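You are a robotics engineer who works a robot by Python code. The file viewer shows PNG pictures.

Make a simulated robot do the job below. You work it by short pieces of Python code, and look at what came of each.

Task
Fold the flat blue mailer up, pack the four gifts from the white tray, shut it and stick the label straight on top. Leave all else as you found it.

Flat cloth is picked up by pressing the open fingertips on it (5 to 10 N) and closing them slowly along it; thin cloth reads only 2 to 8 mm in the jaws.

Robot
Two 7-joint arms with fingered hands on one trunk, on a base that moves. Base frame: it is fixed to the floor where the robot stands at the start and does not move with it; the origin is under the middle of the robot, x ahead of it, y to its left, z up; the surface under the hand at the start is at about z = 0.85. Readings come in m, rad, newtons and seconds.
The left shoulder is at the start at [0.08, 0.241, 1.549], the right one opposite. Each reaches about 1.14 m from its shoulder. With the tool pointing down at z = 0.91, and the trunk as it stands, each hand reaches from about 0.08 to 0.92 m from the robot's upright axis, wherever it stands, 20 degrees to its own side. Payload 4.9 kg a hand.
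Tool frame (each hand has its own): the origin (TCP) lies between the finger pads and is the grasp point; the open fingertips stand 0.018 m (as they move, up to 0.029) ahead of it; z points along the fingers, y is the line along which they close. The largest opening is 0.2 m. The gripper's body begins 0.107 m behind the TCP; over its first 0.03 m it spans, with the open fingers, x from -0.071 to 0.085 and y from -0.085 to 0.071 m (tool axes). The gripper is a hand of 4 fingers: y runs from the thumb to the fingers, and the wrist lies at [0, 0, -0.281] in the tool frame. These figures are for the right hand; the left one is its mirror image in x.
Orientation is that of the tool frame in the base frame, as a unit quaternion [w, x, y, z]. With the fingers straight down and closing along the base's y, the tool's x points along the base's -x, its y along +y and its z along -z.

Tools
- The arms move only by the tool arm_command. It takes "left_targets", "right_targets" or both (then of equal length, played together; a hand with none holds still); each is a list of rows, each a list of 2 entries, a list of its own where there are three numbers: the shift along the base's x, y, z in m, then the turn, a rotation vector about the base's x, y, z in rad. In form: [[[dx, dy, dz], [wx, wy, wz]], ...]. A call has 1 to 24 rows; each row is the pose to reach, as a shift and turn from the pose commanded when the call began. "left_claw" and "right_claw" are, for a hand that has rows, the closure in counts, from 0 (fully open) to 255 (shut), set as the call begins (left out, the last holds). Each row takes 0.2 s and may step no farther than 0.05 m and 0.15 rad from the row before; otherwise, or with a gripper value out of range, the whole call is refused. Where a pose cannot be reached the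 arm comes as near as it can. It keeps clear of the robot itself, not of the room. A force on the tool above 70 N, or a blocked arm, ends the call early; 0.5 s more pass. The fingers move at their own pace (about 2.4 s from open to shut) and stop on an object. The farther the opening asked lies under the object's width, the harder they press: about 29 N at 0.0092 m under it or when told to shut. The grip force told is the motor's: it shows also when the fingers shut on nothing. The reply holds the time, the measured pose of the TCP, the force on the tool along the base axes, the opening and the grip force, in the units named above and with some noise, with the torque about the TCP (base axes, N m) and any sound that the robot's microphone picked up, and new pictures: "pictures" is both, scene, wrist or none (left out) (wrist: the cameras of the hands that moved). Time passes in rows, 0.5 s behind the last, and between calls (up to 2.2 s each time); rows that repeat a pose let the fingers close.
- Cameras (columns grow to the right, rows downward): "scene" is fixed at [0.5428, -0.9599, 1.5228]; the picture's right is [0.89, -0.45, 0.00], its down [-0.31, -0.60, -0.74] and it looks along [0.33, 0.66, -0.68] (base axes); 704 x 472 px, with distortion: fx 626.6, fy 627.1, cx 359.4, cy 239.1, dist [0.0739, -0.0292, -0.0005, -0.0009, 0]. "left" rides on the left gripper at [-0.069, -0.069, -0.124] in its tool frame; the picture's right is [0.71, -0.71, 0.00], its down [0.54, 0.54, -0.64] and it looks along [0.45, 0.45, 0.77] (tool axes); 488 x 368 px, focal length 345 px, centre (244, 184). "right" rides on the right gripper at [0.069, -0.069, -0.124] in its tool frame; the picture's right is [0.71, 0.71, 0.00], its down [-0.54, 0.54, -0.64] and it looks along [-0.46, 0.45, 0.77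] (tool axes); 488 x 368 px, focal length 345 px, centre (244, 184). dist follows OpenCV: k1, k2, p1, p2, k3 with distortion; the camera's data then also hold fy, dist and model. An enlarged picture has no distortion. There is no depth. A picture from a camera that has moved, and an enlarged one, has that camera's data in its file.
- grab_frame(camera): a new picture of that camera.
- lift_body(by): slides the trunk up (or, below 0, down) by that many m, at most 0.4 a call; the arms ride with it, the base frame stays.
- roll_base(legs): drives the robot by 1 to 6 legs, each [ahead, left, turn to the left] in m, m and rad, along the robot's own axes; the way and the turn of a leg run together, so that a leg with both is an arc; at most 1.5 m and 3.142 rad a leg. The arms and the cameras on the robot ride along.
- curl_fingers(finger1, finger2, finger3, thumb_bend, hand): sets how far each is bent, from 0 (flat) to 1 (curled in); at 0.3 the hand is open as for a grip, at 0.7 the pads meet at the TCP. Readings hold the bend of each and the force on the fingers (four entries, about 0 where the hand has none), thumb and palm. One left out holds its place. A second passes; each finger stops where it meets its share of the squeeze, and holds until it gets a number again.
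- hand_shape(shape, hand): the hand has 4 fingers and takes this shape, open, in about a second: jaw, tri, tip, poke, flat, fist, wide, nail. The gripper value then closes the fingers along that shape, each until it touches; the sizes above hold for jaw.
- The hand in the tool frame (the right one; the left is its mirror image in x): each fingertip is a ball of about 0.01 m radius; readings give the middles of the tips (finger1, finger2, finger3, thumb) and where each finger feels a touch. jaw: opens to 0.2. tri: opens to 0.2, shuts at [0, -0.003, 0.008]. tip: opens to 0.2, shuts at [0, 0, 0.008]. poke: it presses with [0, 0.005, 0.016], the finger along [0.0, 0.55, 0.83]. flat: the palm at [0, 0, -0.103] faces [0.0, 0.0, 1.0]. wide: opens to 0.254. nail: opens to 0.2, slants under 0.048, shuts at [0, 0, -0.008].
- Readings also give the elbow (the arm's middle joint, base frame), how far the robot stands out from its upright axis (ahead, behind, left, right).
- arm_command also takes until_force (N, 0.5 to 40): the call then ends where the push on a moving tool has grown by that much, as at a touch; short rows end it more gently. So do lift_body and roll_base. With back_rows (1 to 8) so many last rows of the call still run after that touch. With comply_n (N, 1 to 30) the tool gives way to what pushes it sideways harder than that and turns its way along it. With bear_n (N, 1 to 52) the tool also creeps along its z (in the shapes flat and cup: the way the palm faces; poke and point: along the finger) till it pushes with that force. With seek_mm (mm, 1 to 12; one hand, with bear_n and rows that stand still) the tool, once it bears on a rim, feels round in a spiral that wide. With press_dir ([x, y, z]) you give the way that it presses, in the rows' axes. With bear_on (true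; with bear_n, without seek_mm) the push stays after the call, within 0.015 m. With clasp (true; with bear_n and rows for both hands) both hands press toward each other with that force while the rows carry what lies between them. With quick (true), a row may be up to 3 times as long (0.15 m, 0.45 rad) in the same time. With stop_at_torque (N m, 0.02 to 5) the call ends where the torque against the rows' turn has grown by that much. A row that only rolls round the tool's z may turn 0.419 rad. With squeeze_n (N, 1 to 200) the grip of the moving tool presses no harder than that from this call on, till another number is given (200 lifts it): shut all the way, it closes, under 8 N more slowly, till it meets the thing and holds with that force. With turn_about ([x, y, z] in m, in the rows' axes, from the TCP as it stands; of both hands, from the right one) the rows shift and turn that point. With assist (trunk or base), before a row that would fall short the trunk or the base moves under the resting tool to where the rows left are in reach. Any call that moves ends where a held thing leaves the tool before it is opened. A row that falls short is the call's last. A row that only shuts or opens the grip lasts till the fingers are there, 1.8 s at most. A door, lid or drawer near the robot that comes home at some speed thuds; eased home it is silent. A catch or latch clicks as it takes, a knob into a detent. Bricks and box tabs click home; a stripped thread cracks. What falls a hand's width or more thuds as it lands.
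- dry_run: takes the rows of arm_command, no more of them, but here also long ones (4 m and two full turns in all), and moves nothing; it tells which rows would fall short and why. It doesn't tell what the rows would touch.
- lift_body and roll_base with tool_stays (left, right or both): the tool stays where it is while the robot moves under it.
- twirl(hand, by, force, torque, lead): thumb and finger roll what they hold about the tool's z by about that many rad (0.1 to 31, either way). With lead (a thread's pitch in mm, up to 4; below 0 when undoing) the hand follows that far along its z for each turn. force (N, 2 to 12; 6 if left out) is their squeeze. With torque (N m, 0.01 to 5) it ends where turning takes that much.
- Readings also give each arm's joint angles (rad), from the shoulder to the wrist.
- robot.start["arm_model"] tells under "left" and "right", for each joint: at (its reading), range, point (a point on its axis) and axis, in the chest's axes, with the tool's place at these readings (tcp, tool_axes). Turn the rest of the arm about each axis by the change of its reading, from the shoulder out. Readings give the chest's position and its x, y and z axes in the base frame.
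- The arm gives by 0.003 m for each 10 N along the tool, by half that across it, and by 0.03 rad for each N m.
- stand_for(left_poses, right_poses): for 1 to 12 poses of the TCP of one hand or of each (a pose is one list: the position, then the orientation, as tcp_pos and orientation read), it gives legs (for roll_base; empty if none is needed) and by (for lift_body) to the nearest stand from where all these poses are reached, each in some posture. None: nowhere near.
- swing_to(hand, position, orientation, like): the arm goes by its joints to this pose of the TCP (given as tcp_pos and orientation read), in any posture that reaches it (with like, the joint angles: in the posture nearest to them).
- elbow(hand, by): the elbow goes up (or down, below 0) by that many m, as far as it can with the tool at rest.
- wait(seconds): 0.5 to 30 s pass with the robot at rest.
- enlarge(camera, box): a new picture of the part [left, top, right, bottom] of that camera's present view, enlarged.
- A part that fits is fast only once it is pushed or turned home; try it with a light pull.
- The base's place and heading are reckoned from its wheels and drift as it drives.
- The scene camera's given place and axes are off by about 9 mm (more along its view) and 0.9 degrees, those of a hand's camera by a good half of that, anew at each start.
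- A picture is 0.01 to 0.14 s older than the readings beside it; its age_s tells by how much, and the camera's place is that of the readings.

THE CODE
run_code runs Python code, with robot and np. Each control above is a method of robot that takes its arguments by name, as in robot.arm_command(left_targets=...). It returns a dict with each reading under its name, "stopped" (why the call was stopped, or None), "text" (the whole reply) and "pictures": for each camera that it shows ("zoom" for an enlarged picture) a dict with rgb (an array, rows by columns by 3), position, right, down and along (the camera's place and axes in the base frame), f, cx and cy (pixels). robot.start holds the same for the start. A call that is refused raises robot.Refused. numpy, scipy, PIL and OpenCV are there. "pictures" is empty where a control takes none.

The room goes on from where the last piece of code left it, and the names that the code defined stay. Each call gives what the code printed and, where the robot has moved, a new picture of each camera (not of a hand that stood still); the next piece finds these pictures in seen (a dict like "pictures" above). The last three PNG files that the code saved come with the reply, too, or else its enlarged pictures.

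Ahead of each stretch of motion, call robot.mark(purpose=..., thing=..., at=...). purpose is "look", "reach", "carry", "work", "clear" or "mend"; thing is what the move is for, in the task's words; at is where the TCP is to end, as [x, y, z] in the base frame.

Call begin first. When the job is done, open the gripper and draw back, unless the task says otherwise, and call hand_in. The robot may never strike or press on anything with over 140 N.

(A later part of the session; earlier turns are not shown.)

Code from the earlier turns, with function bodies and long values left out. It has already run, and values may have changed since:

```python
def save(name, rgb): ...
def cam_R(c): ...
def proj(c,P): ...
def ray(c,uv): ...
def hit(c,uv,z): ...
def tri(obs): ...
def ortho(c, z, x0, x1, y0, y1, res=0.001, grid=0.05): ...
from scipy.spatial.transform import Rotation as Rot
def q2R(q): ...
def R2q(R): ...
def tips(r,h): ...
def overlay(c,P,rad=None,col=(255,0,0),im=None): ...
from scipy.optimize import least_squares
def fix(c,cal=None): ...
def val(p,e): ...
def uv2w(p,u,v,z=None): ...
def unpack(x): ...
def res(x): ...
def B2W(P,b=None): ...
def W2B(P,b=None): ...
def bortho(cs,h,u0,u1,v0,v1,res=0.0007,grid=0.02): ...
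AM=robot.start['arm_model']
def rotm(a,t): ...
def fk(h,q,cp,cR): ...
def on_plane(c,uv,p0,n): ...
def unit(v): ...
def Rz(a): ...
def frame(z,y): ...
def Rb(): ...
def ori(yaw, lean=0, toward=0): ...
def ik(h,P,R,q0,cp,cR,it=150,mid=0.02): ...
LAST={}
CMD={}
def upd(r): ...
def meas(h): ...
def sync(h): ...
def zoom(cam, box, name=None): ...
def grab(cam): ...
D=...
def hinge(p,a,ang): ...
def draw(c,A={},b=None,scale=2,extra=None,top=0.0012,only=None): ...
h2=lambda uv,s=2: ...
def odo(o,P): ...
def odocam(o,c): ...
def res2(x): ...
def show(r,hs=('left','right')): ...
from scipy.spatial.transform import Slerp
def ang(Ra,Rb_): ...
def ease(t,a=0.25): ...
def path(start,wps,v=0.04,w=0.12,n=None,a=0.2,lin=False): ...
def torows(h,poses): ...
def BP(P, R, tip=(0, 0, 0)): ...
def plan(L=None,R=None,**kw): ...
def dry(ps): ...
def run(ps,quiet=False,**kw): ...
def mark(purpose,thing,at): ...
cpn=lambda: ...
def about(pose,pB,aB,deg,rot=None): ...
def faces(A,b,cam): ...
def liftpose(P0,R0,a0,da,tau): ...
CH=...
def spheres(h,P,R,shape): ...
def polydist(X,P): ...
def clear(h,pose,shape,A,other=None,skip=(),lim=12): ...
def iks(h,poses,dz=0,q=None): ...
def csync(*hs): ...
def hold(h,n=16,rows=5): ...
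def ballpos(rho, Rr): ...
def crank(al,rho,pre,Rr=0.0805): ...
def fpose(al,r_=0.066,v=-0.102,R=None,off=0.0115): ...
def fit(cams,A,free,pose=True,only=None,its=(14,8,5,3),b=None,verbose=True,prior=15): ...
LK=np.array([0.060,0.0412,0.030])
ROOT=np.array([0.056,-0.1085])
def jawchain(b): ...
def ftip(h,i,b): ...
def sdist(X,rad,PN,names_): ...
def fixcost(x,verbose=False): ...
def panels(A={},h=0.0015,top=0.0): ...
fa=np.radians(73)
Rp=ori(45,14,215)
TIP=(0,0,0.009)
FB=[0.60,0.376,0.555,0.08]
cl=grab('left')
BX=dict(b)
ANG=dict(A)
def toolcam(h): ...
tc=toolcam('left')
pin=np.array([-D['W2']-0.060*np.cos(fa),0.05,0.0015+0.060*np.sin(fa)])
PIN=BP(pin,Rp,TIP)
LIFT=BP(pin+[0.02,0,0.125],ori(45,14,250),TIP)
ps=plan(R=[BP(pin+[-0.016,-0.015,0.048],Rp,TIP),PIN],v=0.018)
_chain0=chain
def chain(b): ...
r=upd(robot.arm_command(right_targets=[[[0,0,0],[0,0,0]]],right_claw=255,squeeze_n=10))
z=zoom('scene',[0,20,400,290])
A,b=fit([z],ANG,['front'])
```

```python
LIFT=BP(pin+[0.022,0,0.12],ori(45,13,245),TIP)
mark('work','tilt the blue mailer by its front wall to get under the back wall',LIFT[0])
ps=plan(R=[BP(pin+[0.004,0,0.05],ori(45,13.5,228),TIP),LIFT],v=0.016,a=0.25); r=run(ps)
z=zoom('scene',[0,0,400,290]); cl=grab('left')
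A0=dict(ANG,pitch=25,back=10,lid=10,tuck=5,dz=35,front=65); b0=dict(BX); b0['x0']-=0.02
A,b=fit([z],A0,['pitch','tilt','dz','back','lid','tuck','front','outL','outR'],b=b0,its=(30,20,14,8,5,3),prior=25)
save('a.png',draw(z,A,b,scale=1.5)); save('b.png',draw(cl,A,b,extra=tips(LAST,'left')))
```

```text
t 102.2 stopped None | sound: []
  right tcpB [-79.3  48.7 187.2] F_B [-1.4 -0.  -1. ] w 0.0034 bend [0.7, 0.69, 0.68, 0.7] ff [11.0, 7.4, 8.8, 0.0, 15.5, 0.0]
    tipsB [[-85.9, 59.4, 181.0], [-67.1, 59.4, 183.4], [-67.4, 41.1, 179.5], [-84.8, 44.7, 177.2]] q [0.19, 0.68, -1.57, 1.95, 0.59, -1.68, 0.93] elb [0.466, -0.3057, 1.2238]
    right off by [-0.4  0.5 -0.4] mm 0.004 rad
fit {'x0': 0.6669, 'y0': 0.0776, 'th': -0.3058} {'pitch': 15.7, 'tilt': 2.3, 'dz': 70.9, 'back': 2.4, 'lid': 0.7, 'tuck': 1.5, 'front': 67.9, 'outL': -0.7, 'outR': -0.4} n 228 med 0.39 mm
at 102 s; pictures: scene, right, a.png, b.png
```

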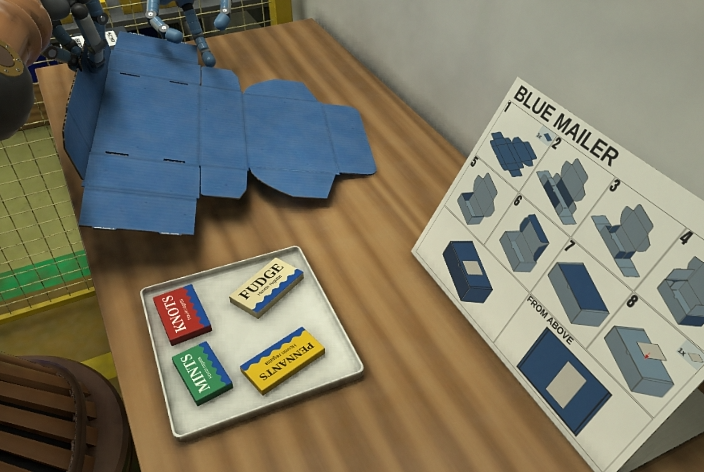

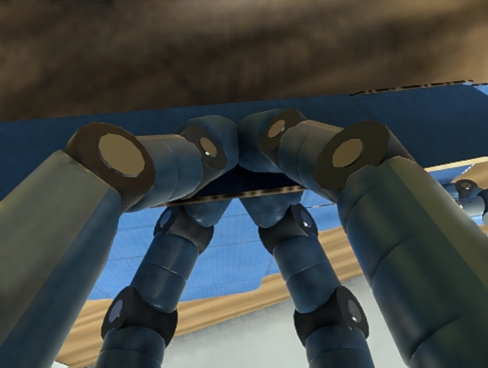

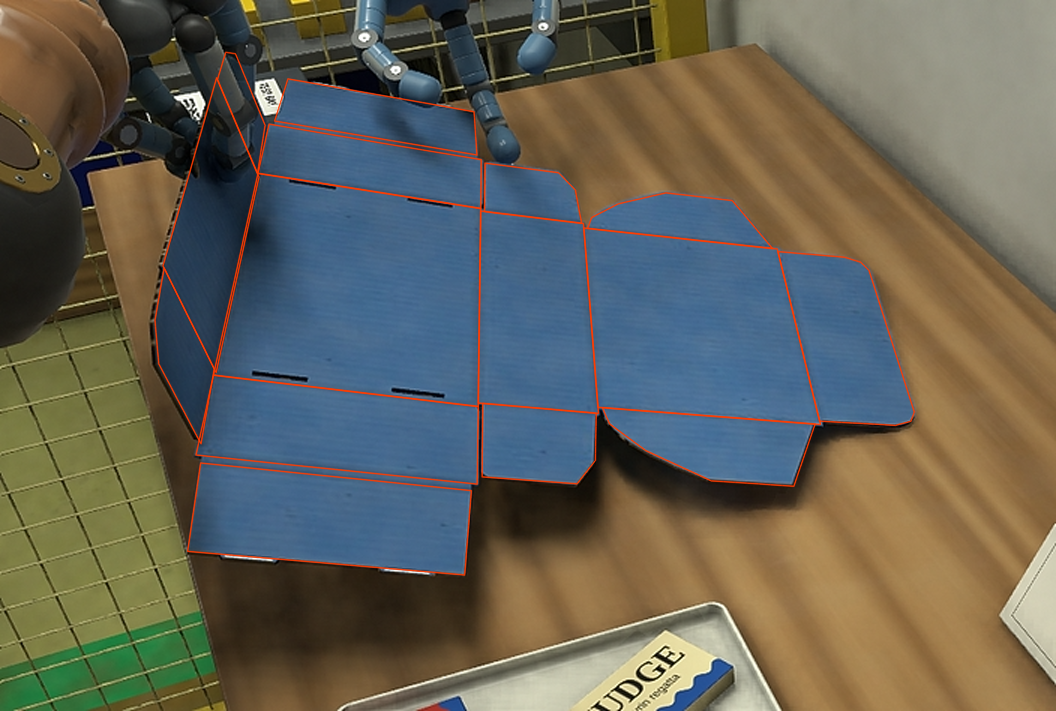

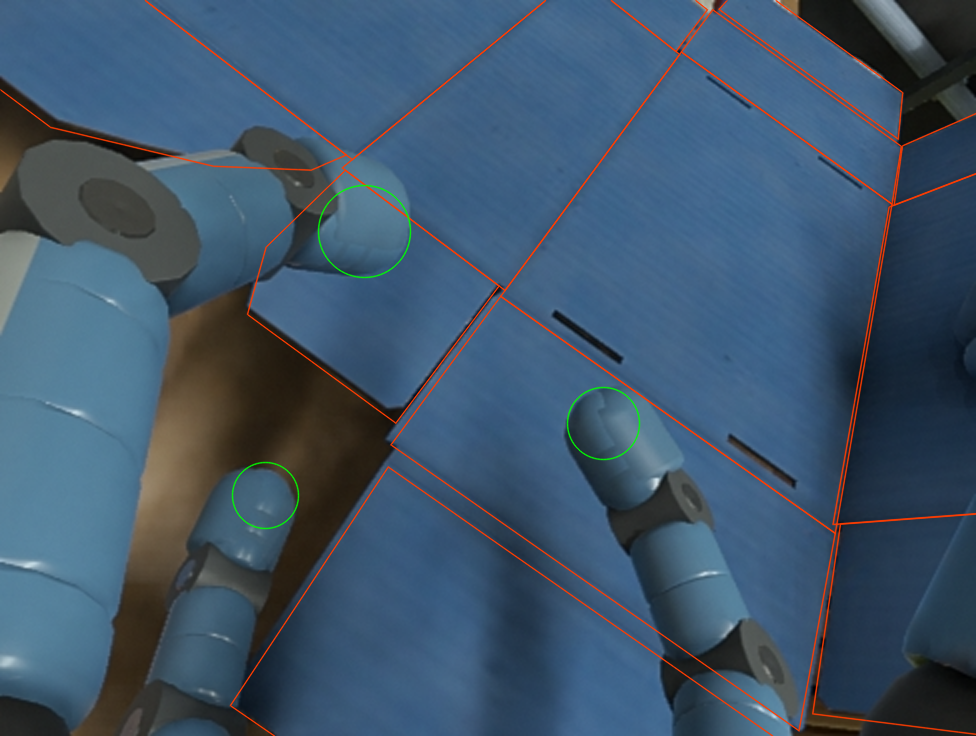

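```python
LA,Lb=dict(A),dict(b)
def fixcost(x,verbose=False,back=89):
    P=x[:3]/1e3; R=ori(x[3],x[4],x[5]); bends=list(x[6:10]/100); A={'front':88,'back':back,'earfL':x[10],'earbL':x[11]}
    X,rad,N=spheres('left',P,R,bends); PN=panels(A); N=np.array(N); r=[]
    t=[P+R@ftip('left',i,bends[i]) for i in range(4)]
    ds=sdist(X,rad,PN,['front','back','lid','dustL','earfL','earbL'])
    for n,dd in ds.items():
        m=np.full(len(dd),0.006 if n in('lid','dustL') else 0.002)
        if n=='back': m[N=='f2.2']=-0.0005
        if n=='front': m[N=='f4.2']=-0.0005
        if n.startswith('ear'): m[:]=0
        r+=list(np.maximum(0,m-dd)*2e3)
    m=np.full(len(rad),0.005); m[N=='f3.2']=0.002; r+=list(np.maximum(0,m-(X[:,2]-rad))*2e3)
    r+=[(t[1][0]-0.095)*3e3,max(0,t[1][1]-0.108)*2e3,max(0,t[1][2]-0.066)*2e3,max(0,0.048-t[1][2])*1e3]
    r+=[(t[3][0]+0.096)*3e3,max(0,t[3][1]-0.108)*2e3,max(0,t[3][2]-0.066)*2e3,max(0,0.04-t[3][2])*1e3]
    r+=[(t[2][2]-0.0128)*3e3,max(0,t[2][1]-0.085)*0.4e3,max(0,0.03-X[:,1].min())*1e3]
    r+=[x[10]/40,x[11]/40,(x[4]-55)/20,(x[5]-108)/10,(x[6]-60)/30]
    if verbose: print(x.round(1),'tips',(np.array(t)*1e3).round(0).tolist(),{n:round(float(dd.min()*1e3)) for n,dd in ds.items()},'cost %.1f'%np.sum(np.square(r)))
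    return np.array(r)
lo=[-60,0,20,-60,30,60,30,30,30,30,0,0]; hi=[80,160,110,60,80,150,70,70,70,70,100,100]
sols=[]
for x0_ in([7,96,61,17,55,100,60,38,55,31,10,27],[10,85,55,15,52,110,60,40,56,31,10,60],[0,95,55,10,50,105,60,36,56,35,10,80]):
    s_=least_squares(fixcost,x0_,bounds=(lo,hi),diff_step=1e-3,x_scale=10,max_nfev=60); fixcost(s_.x,True); sols.append(s_)
def family(h,pose,q,dz=0,n=14,step=0.12):
    c_,R_=cpn(); c_=c_+[0,0,dz]; rng=np.array(AM[h]['range']); q,e,m,pts=ik(h,*pose,q,c_,R_); out=[(q,m,pts[3])]
    for sg in(1,-1):
        qq=q.copy(); prev=None
        for i in range(n):
            p_,T,pts,ax=fk(h,qq,c_,R_); J=np.vstack([np.cross(ax,p_-pts).T,ax.T]); nv=np.linalg.svd(J)[2][-1]
            nv=nv*(sg*np.sign(nv[2]) if prev is None else np.sign(nv@prev)); prev=nv
            qq,e,m,pts=ik(h,*pose,qq+step*2*nv,c_,R_,it=20,mid=0)
            if e>1e-3: break
            out.append((qq,m,pts[3]))
    for q,m,e in sorted(out,key=lambda o:o[0][2])[::2]: print('   ',q.round(2),'m %.2f'%m,e.round(2))
BF=dict(x0=0.628,y0=0.079,th=-0.31); BX=dict(BF)
xs=min(sols,key=lambda s:s.cost).x
family('left',BP(xs[:3]/1e3,ori(*xs[3:6])),LAST['left_joint angles'])
print(); family('left',BP((0.135,0.105,0.014),ori(100,76,104),ftip('left',1,0.376)),LAST['left_joint angles'])
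```

```text
[  4.8  92.8  60.7  18.   58.4 101.6  60.   36.4  53.7  31.3   2.5  42.5] tips [[14.0, 69.0, 86.0], [97.0, 110.0, 48.0], [-5.0, 111.0, 14.0], [-97.0, 59.0, 67.0]] {'front': 1, 'back': -1, 'lid': 13, 'dustL': 8, 'earfL': 11, 'earbL': -1} cost 235.9
[  4.8  92.8  60.7  18.   58.4 101.6  60.   36.4  53.7  31.2   1.5  42.5] tips [[14.0, 69.0, 86.0], [97.0, 110.0, 48.0], [-5.0, 111.0, 14.0], [-97.0, 59.0, 67.0]] {'front': 1, 'back': -1, 'lid': 13, 'dustL': 8, 'earfL': 11, 'earbL': -1} cost 235.9
[  4.8  92.8  60.7  18.   58.4 101.6  60.   36.4  53.7  31.2   1.2  42.8] tips [[14.0, 69.0, 86.0], [97.0, 110.0, 48.0], [-5.0, 111.0, 14.0], [-97.0, 59.0, 67.0]] {'front': 1, 'back': -1, 'lid': 13, 'dustL': 8, 'earfL': 11, 'earbL': -1} cost 235.9
    [ 1.52 -0.06 -0.89  1.56  0.88 -2.   -0.24] m 0.01 [0.31 0.23 1.12]
    [ 1.17 -0.05 -0.56  1.56  0.91 -1.98 -0.22] m 0.03 [0.31 0.24 1.12]
    [ 0.82 -0.04 -0.23  1.56  0.93 -1.96 -0.21] m 0.04 [0.31 0.25 1.12]
    [ 0.48 -0.04  0.1   1.56  0.95 -1.95 -0.2 ] m 0.05 [0.31 0.25 1.12]
    [ 0.13 -0.04  0.43  1.56  0.97 -1.94 -0.19] m 0.07 [0.3  0.26 1.12]
    [-0.22 -0.05  0.76  1.56  0.99 -1.92 -0.18] m 0.09 [0.3  0.27 1.12]
    [-1.49 -0.85  1.    1.56  1.93 -1.02 -0.08] m 0.30 [0.36 0.56 1.26]
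    [-0.57 -0.09  1.07  1.56  1.04 -1.89 -0.15] m 0.12 [0.3  0.28 1.12]
    [-1.23 -0.53  1.19  1.56  1.53 -1.4  -0.02] m 0.60 [0.29 0.46 1.17]
    [-1.14 -0.41  1.24  1.56  1.41 -1.54 -0.03] m 0.47 [0.28 0.41 1.15]
    [-1.03 -0.3   1.28  1.56  1.29 -1.66 -0.06] m 0.35 [0.28 0.37 1.14]

    [ 1.15  1.   -2.18  1.15  2.86 -1.05  0.81] m 0.00 [0.52 0.52 1.31]
    [ 1.15  1.   -2.18  1.15  2.86 -1.05  0.81] m 0.00 [0.52 0.52 1.31]
    [ 1.2   0.94 -2.08  1.15  2.69 -1.08  0.9 ] m 0.17 [0.5  0.52 1.29]
    [ 1.29  0.78 -1.86  1.15  2.36 -1.19  1.06] m 0.50 [0.46 0.49 1.24]
    [ 1.33  0.61 -1.61  1.15  2.05 -1.34  1.18] m 0.54 [0.43 0.45 1.2 ]
    [ 1.3   0.44 -1.31  1.15  1.78 -1.51  1.24] m 0.50 [0.41 0.4  1.17]
    [ 1.15  0.32 -0.96  1.15  1.57 -1.65  1.25] m 0.36 [0.41 0.36 1.15]
    [ 0.92  0.26 -0.59  1.15  1.42 -1.75  1.25] m 0.26 [0.41 0.32 1.14]
    [ 0.65  0.23 -0.22  1.15  1.31 -1.82  1.23] m 0.18 [0.41 0.3  1.14]
    [ 0.37  0.23  0.16  1.15  1.2  -1.89  1.21] m 0.12 [0.42 0.27 1.14]
    [ 0.1   0.25  0.53  1.15  1.09 -1.95  1.18] m 0.05 [0.43 0.25 1.14]
at 102 s; pictures: none, as the robot has not moved
```

```python
FB=[0.60,0.367,0.55,0.0]; HK=ftip('left',1,FB[1])
FIXR=ori(18,57.5,101.6); FIXP=np.array([0.013,0.0928,0.0582])
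print([( (FIXP+FIXR@ftip('left',i,FB[i]))*1e3).round(0) for i in range(4)])
ENTR=ori(100,76,104); sl=Slerp([0,1],Rot.from_matrix([ENTR,FIXR]))
hk_end=FIXP+FIXR@HK
def hookpose(th,s,v=None):
    a=np.radians(th); rr=0.050; ball=np.array([D['W2']+rr*np.cos(a)+0.0115*np.sin(a),hk_end[1] if v is None else v,0.0015+rr*np.sin(a)-0.0115*np.cos(a)])
    return BP(ball,sl(s).as_matrix(),HK)
def earmin(pose,bends,A,n='earbL',h='left'):
    X,rad,N=spheres(h,*pose,bends); Xb=W2B(X)
    for e in range(110,-1,-5):
        if (polydist(Xb,panels(dict(A,**{n:e}))[n])-0.0013-rad).min()<0: return e+5
    return 0
for th,s in((26,0),(35,0.1),(45,0.25),(55,0.42),(65,0.6),(75,0.78),(85,0.92),(88,0.97)):
    pz=hookpose(th,s); A={'front':73,'back':th}; e=earmin(pz,FB,A)
    print(th,'ear',e,clear('left',pz,FB,dict(A,earbL=e),lim=8),(W2B(pz[0]+pz[1]@ftip('left',3,0))*1e3).round(0),(W2B(pz[0]+pz[1]@ftip('left',2,FB[2]))*1e3).round(0))
print(clear('left',BP(FIXP,FIXR),FB,{'front':73,'back':80,'earbL':50},lim=8))
csync('left','right')
MID=(LIFT[0]+[-0.039,0.001,-0.048],Rb()@ori(45,13.5,232))
pre=BP((0.134,0.238,0.0145),ENTR,HK); ent=BP((0.134,hk_end[1],0.0145),ENTR,HK)
ps=plan(L=[BP((0.138,0.25,0.04),ori(100,72,105),HK),pre],R=[MID],v=0.014); dry(ps)
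for i in range(0,len(ps['left']),2):
    t=i/(len(ps['left'])-1); BX=dict(x0=Lb['x0']-0.039*t,y0=Lb['y0'],th=Lb['th']); k=1-0.4*t
    print(clear('left',ps['left'][i],FB,dict(LA,pitch=LA['pitch']*k,dz=LA['dz']*k),('right',ps['right'][i],[0.7]*4),lim=20))
print(clear('left',ent,FB,dict(LA,pitch=LA['pitch']*k,dz=LA['dz']*k),lim=20)); BX=dict(BF)
```

```text
[array([22., 69., 83.]), array([104., 110.,  45.]), array([  4., 110.,  14.]), array([-124.,   64.,   76.])]
26 ear 115 ['f2.2-back -5', 'f2.2-earbL -5', 'f2.2-table 3'] [126.  67. 244.] [ 85.  76. 100.]
35 ear 115 ['f2.2-back -5', 'f2.2-earbL -5'] [ 94.  56. 247.] [ 71.  75. 100.]
45 ear 115 ['f2.2-back -5', 'f2.2-earbL -5'] [ 45.  43. 239.] [51. 75. 93.]
55 ear 115 ['f2.2-back -5', 'f2.2-earbL -5'] [ -7.  35. 218.] [31. 78. 80.]
65 ear 115 ['f2.2-back -5', 'f2.2-earbL -5'] [-57.  35. 185.] [15. 85. 63.]
75 ear 115 ['f2.2-back -5', 'f2.2-earbL -5'] [-98.  43. 142.] [ 3. 95. 44.]
85 ear 115 ['f2.2-back -3', 'f2.2-earbL -3', 'f2.1-dustL 6'] [-124.   55.  105.] [ -4. 104.  29.]
88 ear 115 ['f2.2-back -3', 'f2.2-earbL -3', 'f2.1-dustL 5'] [-131.   60.   91.] [ -5. 108.  24.]
['f3.2-base 1', 'f4.1-front -5', 'f2.2-back -3', 'f2.2-earbL -3', 'f2.1-dustL 8', 'f3.1-outL 1', 'f3.1-table 4']
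6 rows: every row is in reach
left fingertips at the last pose, as now bent (base frame): [[0.855, 0.24, 0.958], [0.829, 0.265, 0.866], [0.773, 0.247, 0.952], [0.809, 0.229, 1.096]]
right fingertips at the last pose, as now bent (base frame): [[0.559, 0.153, 0.983], [0.575, 0.148, 0.987], [0.57, 0.131, 0.983], [0.555, 0.139, 0.981]]
['f2.1-inL -3', 'hands f4.2-f2.0 165']
['f2.0-inL 15', 'hands f3.1-f2.1 181']
['f2.2-table 9', 'hands f3.1-f2.1 189']
['f2.1-back 17', 'f2.0-earbL -13', 'f2.0-outL 9', 'body-inL 13', 'f2.2-table 4']
at 102 s; pictures: scene
```

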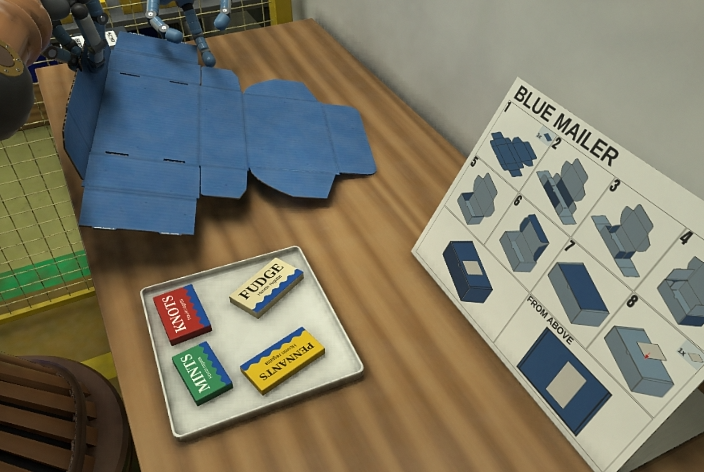

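```python
mark('reach','under the back wall of the blue mailer',ent[0])
r=run(ps)
z=zoom('scene',[0,0,400,290]); cl=grab('left')
b0=dict(Lb); b0['x0']-=0.039
A,b=fit([z],dict(LA,pitch=9.5,dz=42),['pitch','tilt','dz','back','lid','tuck','front'],b=b0,its=(20,14,8,5,3),prior=20)
save('a.png',draw(z,A,b,scale=1.5,extra=tips(LAST,'left'))); save('b.png',draw(cl,A,b,extra=tips(LAST,'left')))
```

```text
t 103.8 stopped None | sound: []
  left tcpB [130.4 223.3 106.3] F_B [ 0.2  0.5 -0.5] w 0.1303 bend [0.6, 0.37, 0.55, 0.0] ff [0.0, 0.0, 0.0, 0.1, 0.1, 0.0]
    tipsB [[166.2, 223.8, 106.2], [133.2, 239.0, 15.4], [86.2, 205.3, 100.7], [126.6, 198.7, 244.7]] q [0.62, 0.46, 0.1, 0.82, 1.09, -2.01, 1.03] elb [0.4973, 0.3392, 1.186]
  right tcpB [-82.9  38.5 138.3] F_B [ 0.4 -0.1 -0.7] w 0.002 bend [0.69, 0.69, 0.68, 0.7] ff [12.1, 7.9, 9.6, 0.0, 15.7, 0.1]
    tipsB [[-89.2, 49.2, 131.6], [-72.6, 50.1, 134.5], [-70.7, 30.9, 131.3], [-87.7, 33.7, 127.4]] q [0.23, 0.63, -1.71, 1.95, 0.45, -1.64, 0.97] elb [0.4361, -0.3016, 1.2037]
    left off by [-0.9  1.2 -0.4] mm 0.004 rad
    right off by [ 0.2 -1.2 -1.3] mm 0.007 rad
fit {'x0': 0.6392, 'y0': 0.0784, 'th': -0.2789} {'pitch': 10.4, 'tilt': 2.9, 'dz': 38.7, 'back': 3.2, 'lid': 0.6, 'tuck': 2.2, 'front': 68.0} n 230 med 0.45 mm
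at 104 s; pictures: scene, right, left, a.png, b.png
```

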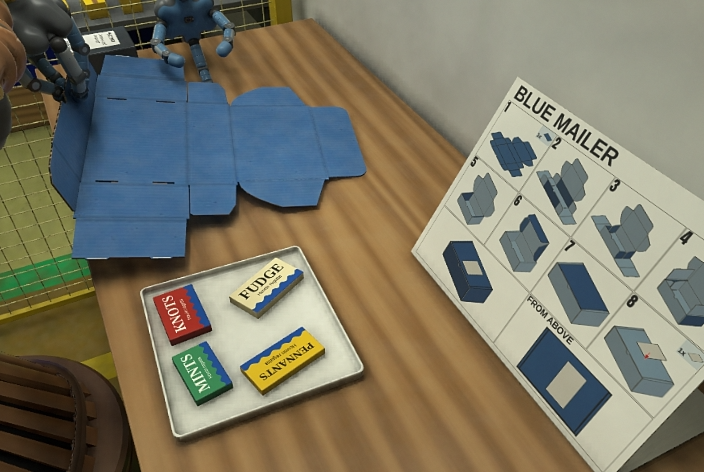

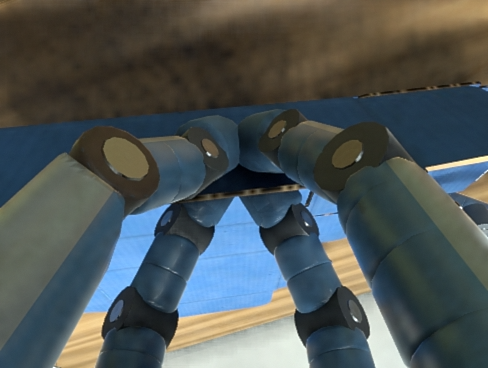

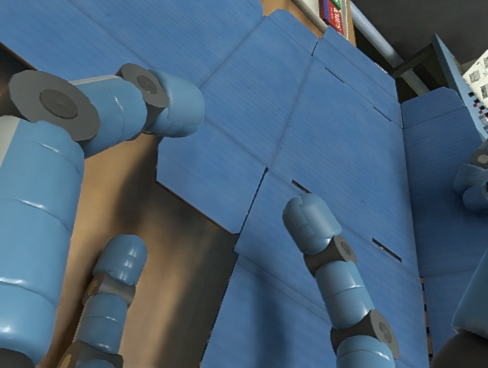

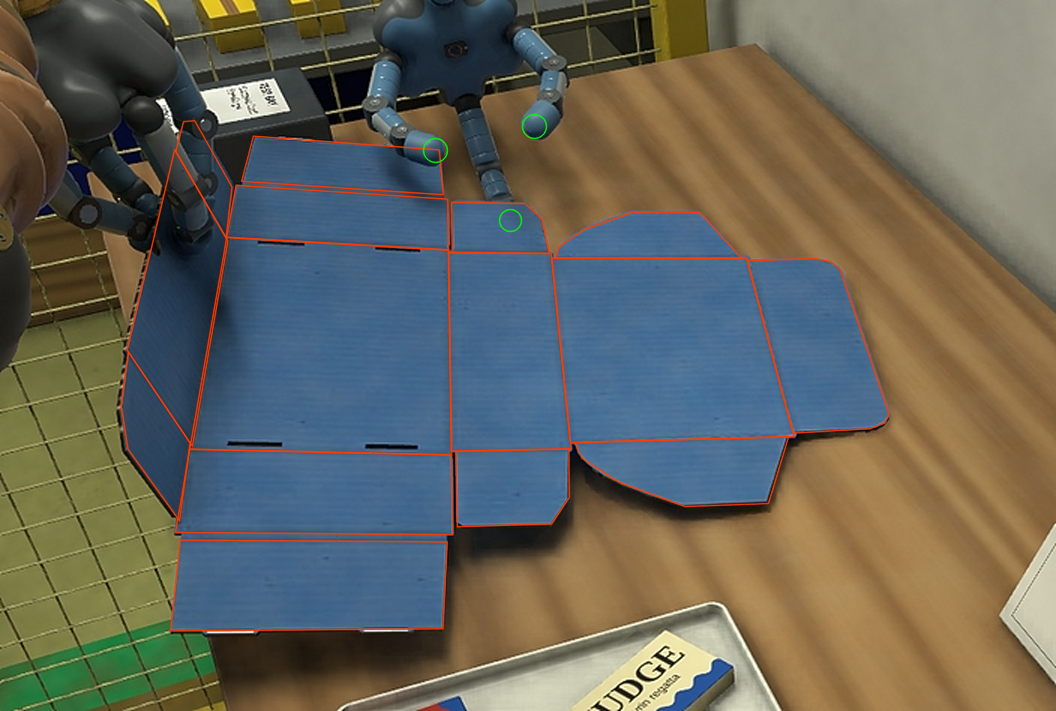

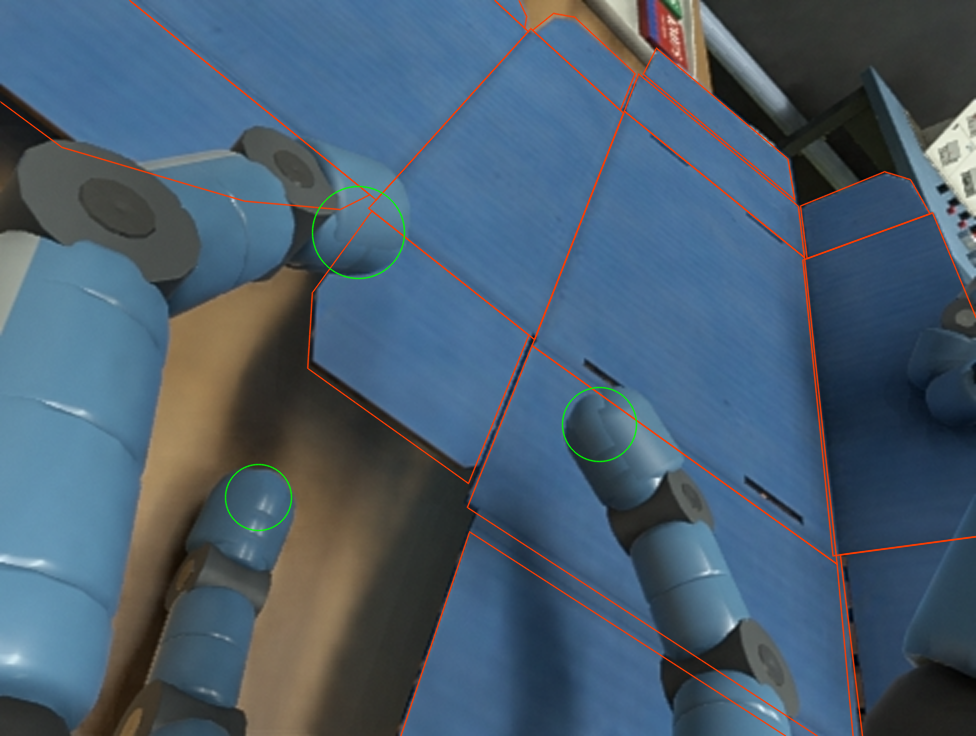

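```python
LA,Lb=dict(A),dict(b)
Pr,Rr=CMD['right']; dth=-0.035; sh=np.array([-0.008,0.003,0])
cen=Pr+Rz(dth)@(np.array([Lb['x0'],Lb['y0'],Pr[2]])-Pr)+sh
BX=dict(x0=cen[0],y0=cen[1],th=Lb['th']+dth); print(BX,B2W([[-0.078,-0.298,0],[-0.076,0.298,0]]).round(3))
ent=BP((0.133,0.106,0.0138),ENTR,HK)
ps=plan(L=[ent],R=[(Pr+sh,Rz(dth)@Rr)],v=0.016,a=0.25)
r=run(ps); print(r.get('left_touch'))
z=zoom('scene',[0,0,400,290]); cl=grab('left')
A,b=fit([z],LA,['pitch','tilt','dz','back','lid','tuck','front','earbL'],its=(20,14,8,5,3),prior=20)
save('a.png',draw(z,A,b,scale=1.5,extra=tips(LAST,'left'))); save('b.png',draw(cl,A,b,extra=tips(LAST,'left')))
```

```text
{'x0': np.float64(0.6288786907684251), 'y0': np.float64(0.07870892493208995), 'th': np.float64(-0.31394027276366687)} [[ 0.463 -0.181  0.85 ]
 [ 0.649  0.386  0.85 ]]
t 106.7 stopped None | sound: []
  left tcpB [130.2  88.6 106.6] F_B [-0.1  2.2 -0.2] w 0.1303 bend [0.6, 0.37, 0.55, 0.0] ff [0.0, 1.6, 0.1, 0.0, 0.1, 0.1]
    tipsB [[166.0, 89.1, 106.6], [133.3, 104.4, 15.7], [86.0, 70.7, 100.8], [125.9, 63.9, 244.9]] q [0.42, 0.22, 0.1, 1.18, 1.22, -1.88, 1.22] elb [0.4165, 0.272, 1.1394]
  right tcpB [-92.2  40.8 139.9] F_B [-1.2 -1.5 -0.9] w 0.0024 bend [0.7, 0.68, 0.68, 0.7] ff [0.1, 9.8, 9.2, 0.0, 21.4, 0.0]
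    tipsB [[-98.2, 51.7, 133.2], [-79.3, 50.2, 135.1], [-80.8, 32.5, 131.1], [-97.2, 36.1, 129.0]] q [0.21, 0.61, -1.7, 1.95, 0.44, -1.66, 1.01] elb [0.4332, -0.2927, 1.1998]
    left off by [-0.  -1.5  0.6] mm 0.007 rad
    right off by [0.5 1.  0.3] mm 0.002 rad
[None, [0.0036, 0.0717, -0.0745], None, None]
fit {'x0': 0.6183, 'y0': 0.0707, 'th': -0.4273} {'pitch': 11.1, 'tilt': 2.0, 'dz': 37.8, 'back': 4.1, 'lid': 0.2, 'tuck': 1.8, 'front': 69.6, 'earbL': 8.2} n 220 med 0.46 mm
at 107 s; pictures: scene, right, left, a.png, b.png
```

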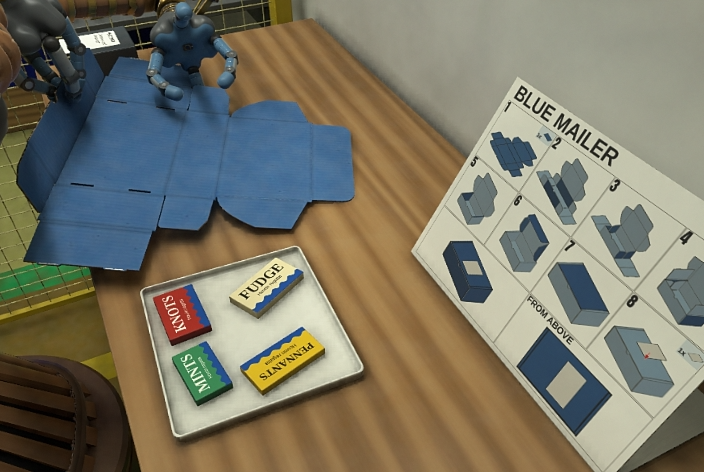

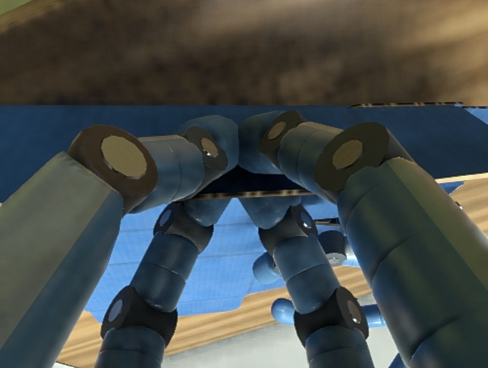

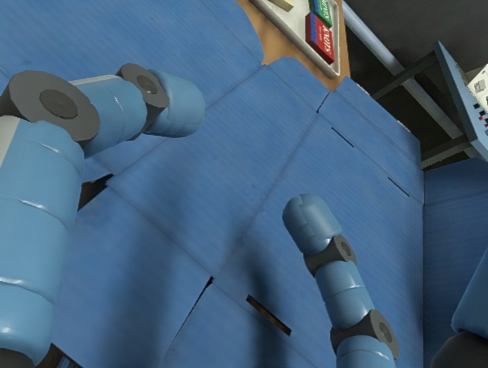

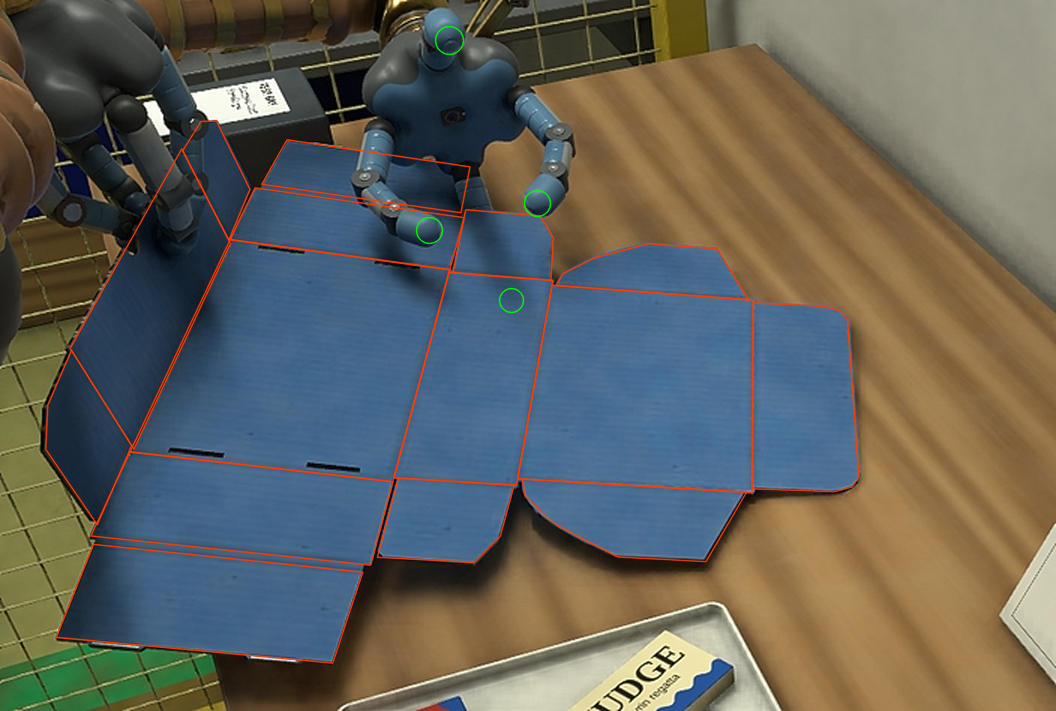

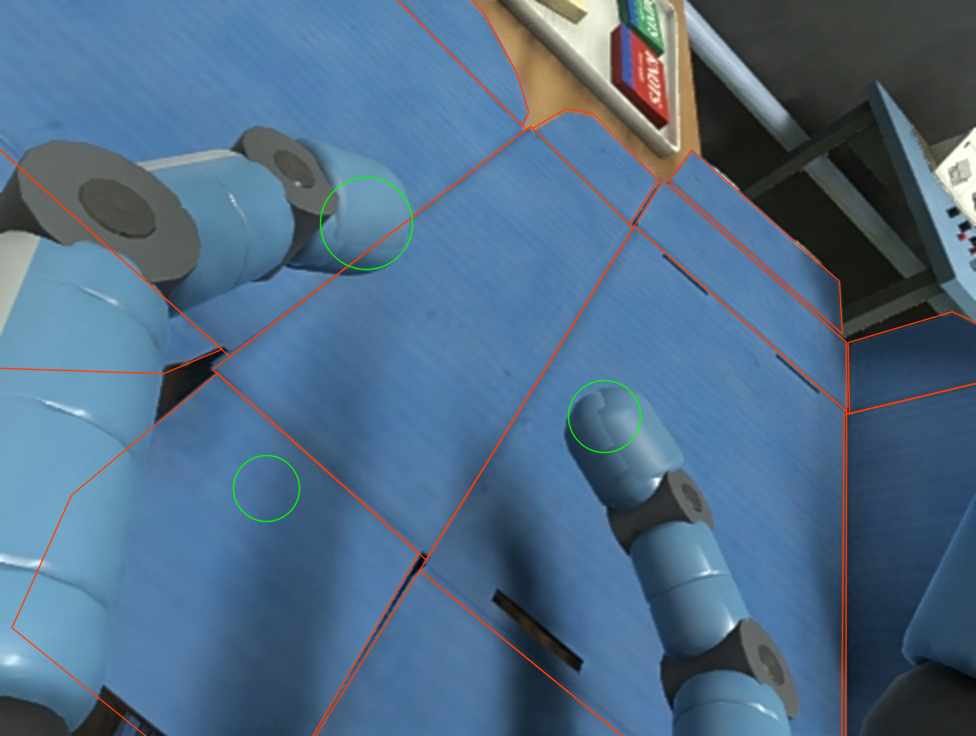

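```python
LA,Lb=dict(A),dict(b); BX=dict(b)
Pr,Rr=CMD['right']; print(W2B(Pr+Rr@TIP))
pB=W2B(Pr+Rr@TIP)
DOWN=BP((pB[0]-0.015,pB[1],0.0575),ori(50,18,215),TIP)
mark('carry','set the blue mailer down with its back wall on the left finger',DOWN[0])
ps=plan(R=[DOWN],v=0.014,a=0.3); r=run(ps); show(r,('left',)); print(r.get('left_touch'))
z=zoom('scene',[0,0,400,290]); cl=grab('left')
A,b=fit([z],dict(LA,pitch=-8,dz=25,tilt=6,front=70),['pitch','tilt','dz','back','lid','tuck','front','earbL','outR'],its=(25,20,14,8,5,3),prior=20)
save('a.png',draw(z,A,b,scale=1.5,extra=tips(LAST,'left'))); save('b.png',draw(cl,A,b,extra=tips(LAST,'left')))
```

```text
[-0.0891547   0.04250613  0.13089629]
t 108.8 stopped None | sound: []
  right tcpB [-104.7   40.    65.4] F_B [ 0.7 -0.   0.6] w 0.0025 bend [0.7, 0.69, 0.69, 0.7] ff [0.1, 9.4, 11.3, 0.1, 20.0, 0.1]
    tipsB [[-110.8, 50.1, 57.6], [-94.0, 51.0, 63.6], [-91.7, 33.6, 59.1], [-107.7, 34.6, 54.1]] q [0.17, 0.56, -1.82, 1.82, 0.23, -1.58, 1.08] elb [0.4165, -0.2812, 1.1877]
    right off by [ 1.7 -0.9 -0.7] mm 0.005 rad
t 108.8 stopped None | sound: []
  left tcpB [125.9 114.4 106.1] F_B [ 0.4 -0.  -1.1] w 0.1303 bend [0.6, 0.36, 0.55, 0.0] ff [0.0, 1.2, 0.1, 0.0, 0.0, 0.1]
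    tipsB [[161.5, 118.9, 106.1], [126.8, 134.8, 12.7], [84.0, 91.6, 100.3], [124.4, 89.5, 244.5]] q [0.42, 0.22, 0.1, 1.17, 1.22, -1.88, 1.21] elb [0.4162, 0.2769, 1.1411]
[None, [0.0039, 0.08, -0.0659], None, None]
fit {'x0': 0.6195, 'y0': 0.0673, 'th': -0.4187} {'pitch': -3.2, 'tilt': 0.9, 'dz': 9.9, 'back': 0.6, 'lid': -3.0, 'tuck': 0.9, 'front': 70.4, 'earbL': 21.3, 'outR': 0.4} n 219 med 0.51 mm
at 109 s; pictures: scene, right, a.png, b.png
```

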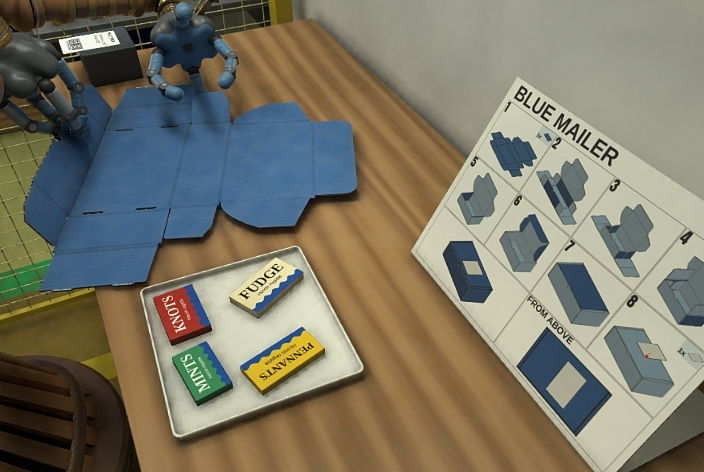

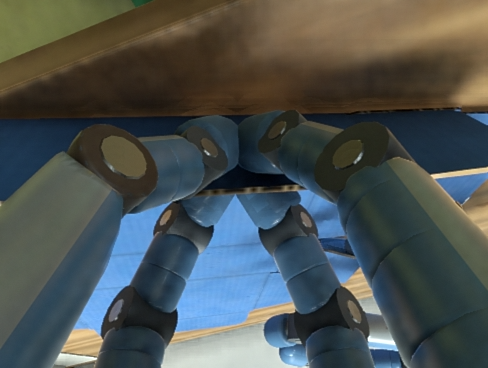

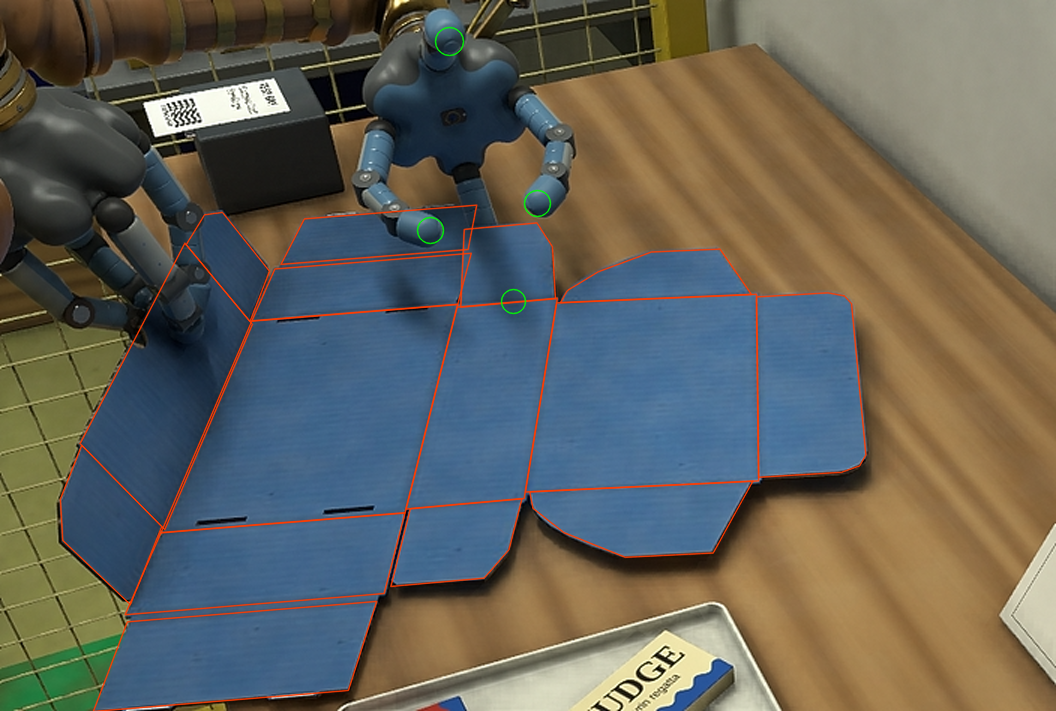

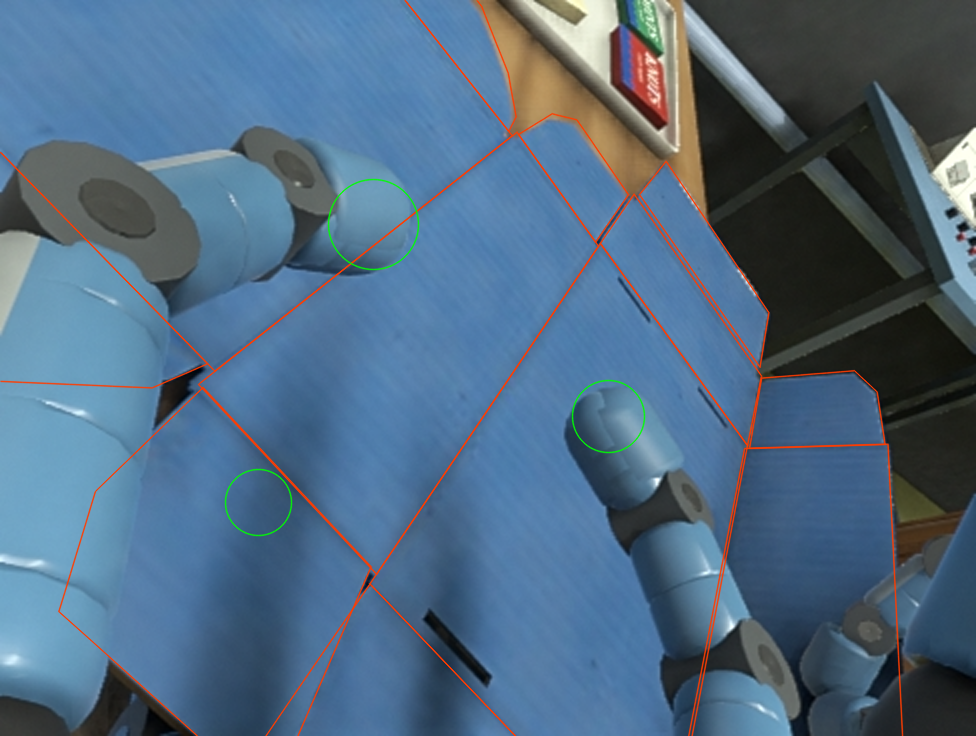

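```python
LA,Lb=dict(A),dict(b); BX=dict(b)
Pr,Rr=CMD['right']; RH=ori(45,3,0)
HOLDR=BP((-0.062,-0.042,0.0235),RH,TIP)
wp=[BP((-0.101,0.036,0.058),ori(49,16,215),TIP),BP((-0.088,-0.012,0.052),ori(47,8,215),TIP),HOLDR]
ps={'right':[(Pr,Rr)]*2+path((Pr,Rr),wp,n=11,a=0.25)}
for i in range(0,13,2):
    bb=max(0.3,0.7-0.167*0.2*i); print(i,clear('right',ps['right'][i],[bb]*4,LA,('left',meas('left'),FB),lim=8))
mark('work','hold the base of the blue mailer down',HOLDR[0])
r=run(ps,right_claw=0,squeeze_n=200)
r=hold('right',16,rows=6); print(r.get('right_touch')); show(r,('left',)); print(r.get('left_touch'))
z=zoom('scene',[0,0,400,310]); cl=grab('left')
A,b=fit([z],{'front':73,'back':10,'earbL':25},['back','lid','tuck','front','earbL'],its=(20,14,8,5,3),prior=20)
save('a.png',draw(z,A,b,scale=1.5,extra=tips(LAST,'left'))); save('b.png',draw(cl,A,b,extra=tips(LAST,'left')))
```

```text
0 ['f2.2-front -6', 'hands f2.1-f3.0 115']
2 ['f4.2-front 6', 'hands f2.0-f3.0 98']
4 ['hands f2.0-f3.0 88']
6 ['hands f2.0-f3.0 89']
8 ['hands f2.0-f3.1 86']
10 ['f4.1-front 6', 'hands f2.0-f3.1 79']
12 ['f2.2-base 1', 'f1.1-front 2', 'f3.2-outR 7', 'hands f2.1-f3.2 79']
t 114.6 stopped None | sound: []
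  right tcpB [-60.9 -40.6  32.1] F_B [ 0.4 -0.2  0.4] w 0.1982 bend [0.3, 0.3, 0.3, 0.28] ff [0.1, 0.0, 0.0, 0.1, 0.0, 0.0]
    tipsB [[-139.9, 36.9, 27.6], [15.8, 38.0, 21.0], [16.3, -117.2, 20.8], [-138.5, -119.0, 27.9]] q [0.42, 0.59, -1.82, 1.76, 0.61, -1.58, 0.89] elb [0.4087, -0.3371, 1.1917]
    right off by [ 0.6  1.4 -0.4] mm 0.009 rad
t 116.6 stopped None | sound: []
  right tcpB [-59.9 -41.6  19.2] F_B [-1.8 -0.4 11.2] w 0.1991 bend [0.3, 0.29, 0.29, 0.28] ff [0.0, 5.8, 5.4, 0.0, 0.0, 0.1]
    tipsB [[-138.5, 36.3, 12.8], [18.1, 36.0, 9.7], [19.2, -120.7, 9.3], [-137.7, -119.6, 13.2]] q [0.42, 0.58, -1.83, 1.74, 0.58, -1.56, 0.9] elb [0.4049, -0.3366, 1.1875]
[None, [-0.002, 0.1127, 0.0161], [-0.1127, 0.0004, 0.0156], None]
t 116.6 stopped None | sound: []
  left tcpB [124.4 117.5 106.3] F_B [-0.2  0.5 -1.1] w 0.1303 bend [0.6, 0.38, 0.55, 0.0] ff [0.1, 1.9, 0.0, 0.1, 0.1, 0.0]
    tipsB [[160.0, 121.7, 106.1], [132.8, 133.9, 17.2], [82.4, 94.9, 100.7], [123.5, 92.2, 244.6]] q [0.42, 0.22, 0.1, 1.17, 1.22, -1.88, 1.22] elb [0.4178, 0.2711, 1.1393]
[None, [-0.0064, 0.0821, 0.0133], None, None]
fit {'x0': 0.61, 'y0': 0.045, 'th': -0.4429} {'back': 0.5, 'lid': -1.5, 'tuck': 1.4, 'front': 68.8, 'earbL': 35.6} n 216 med 0.59 mm
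at 117 s; pictures: scene, right, a.png, b.png
```

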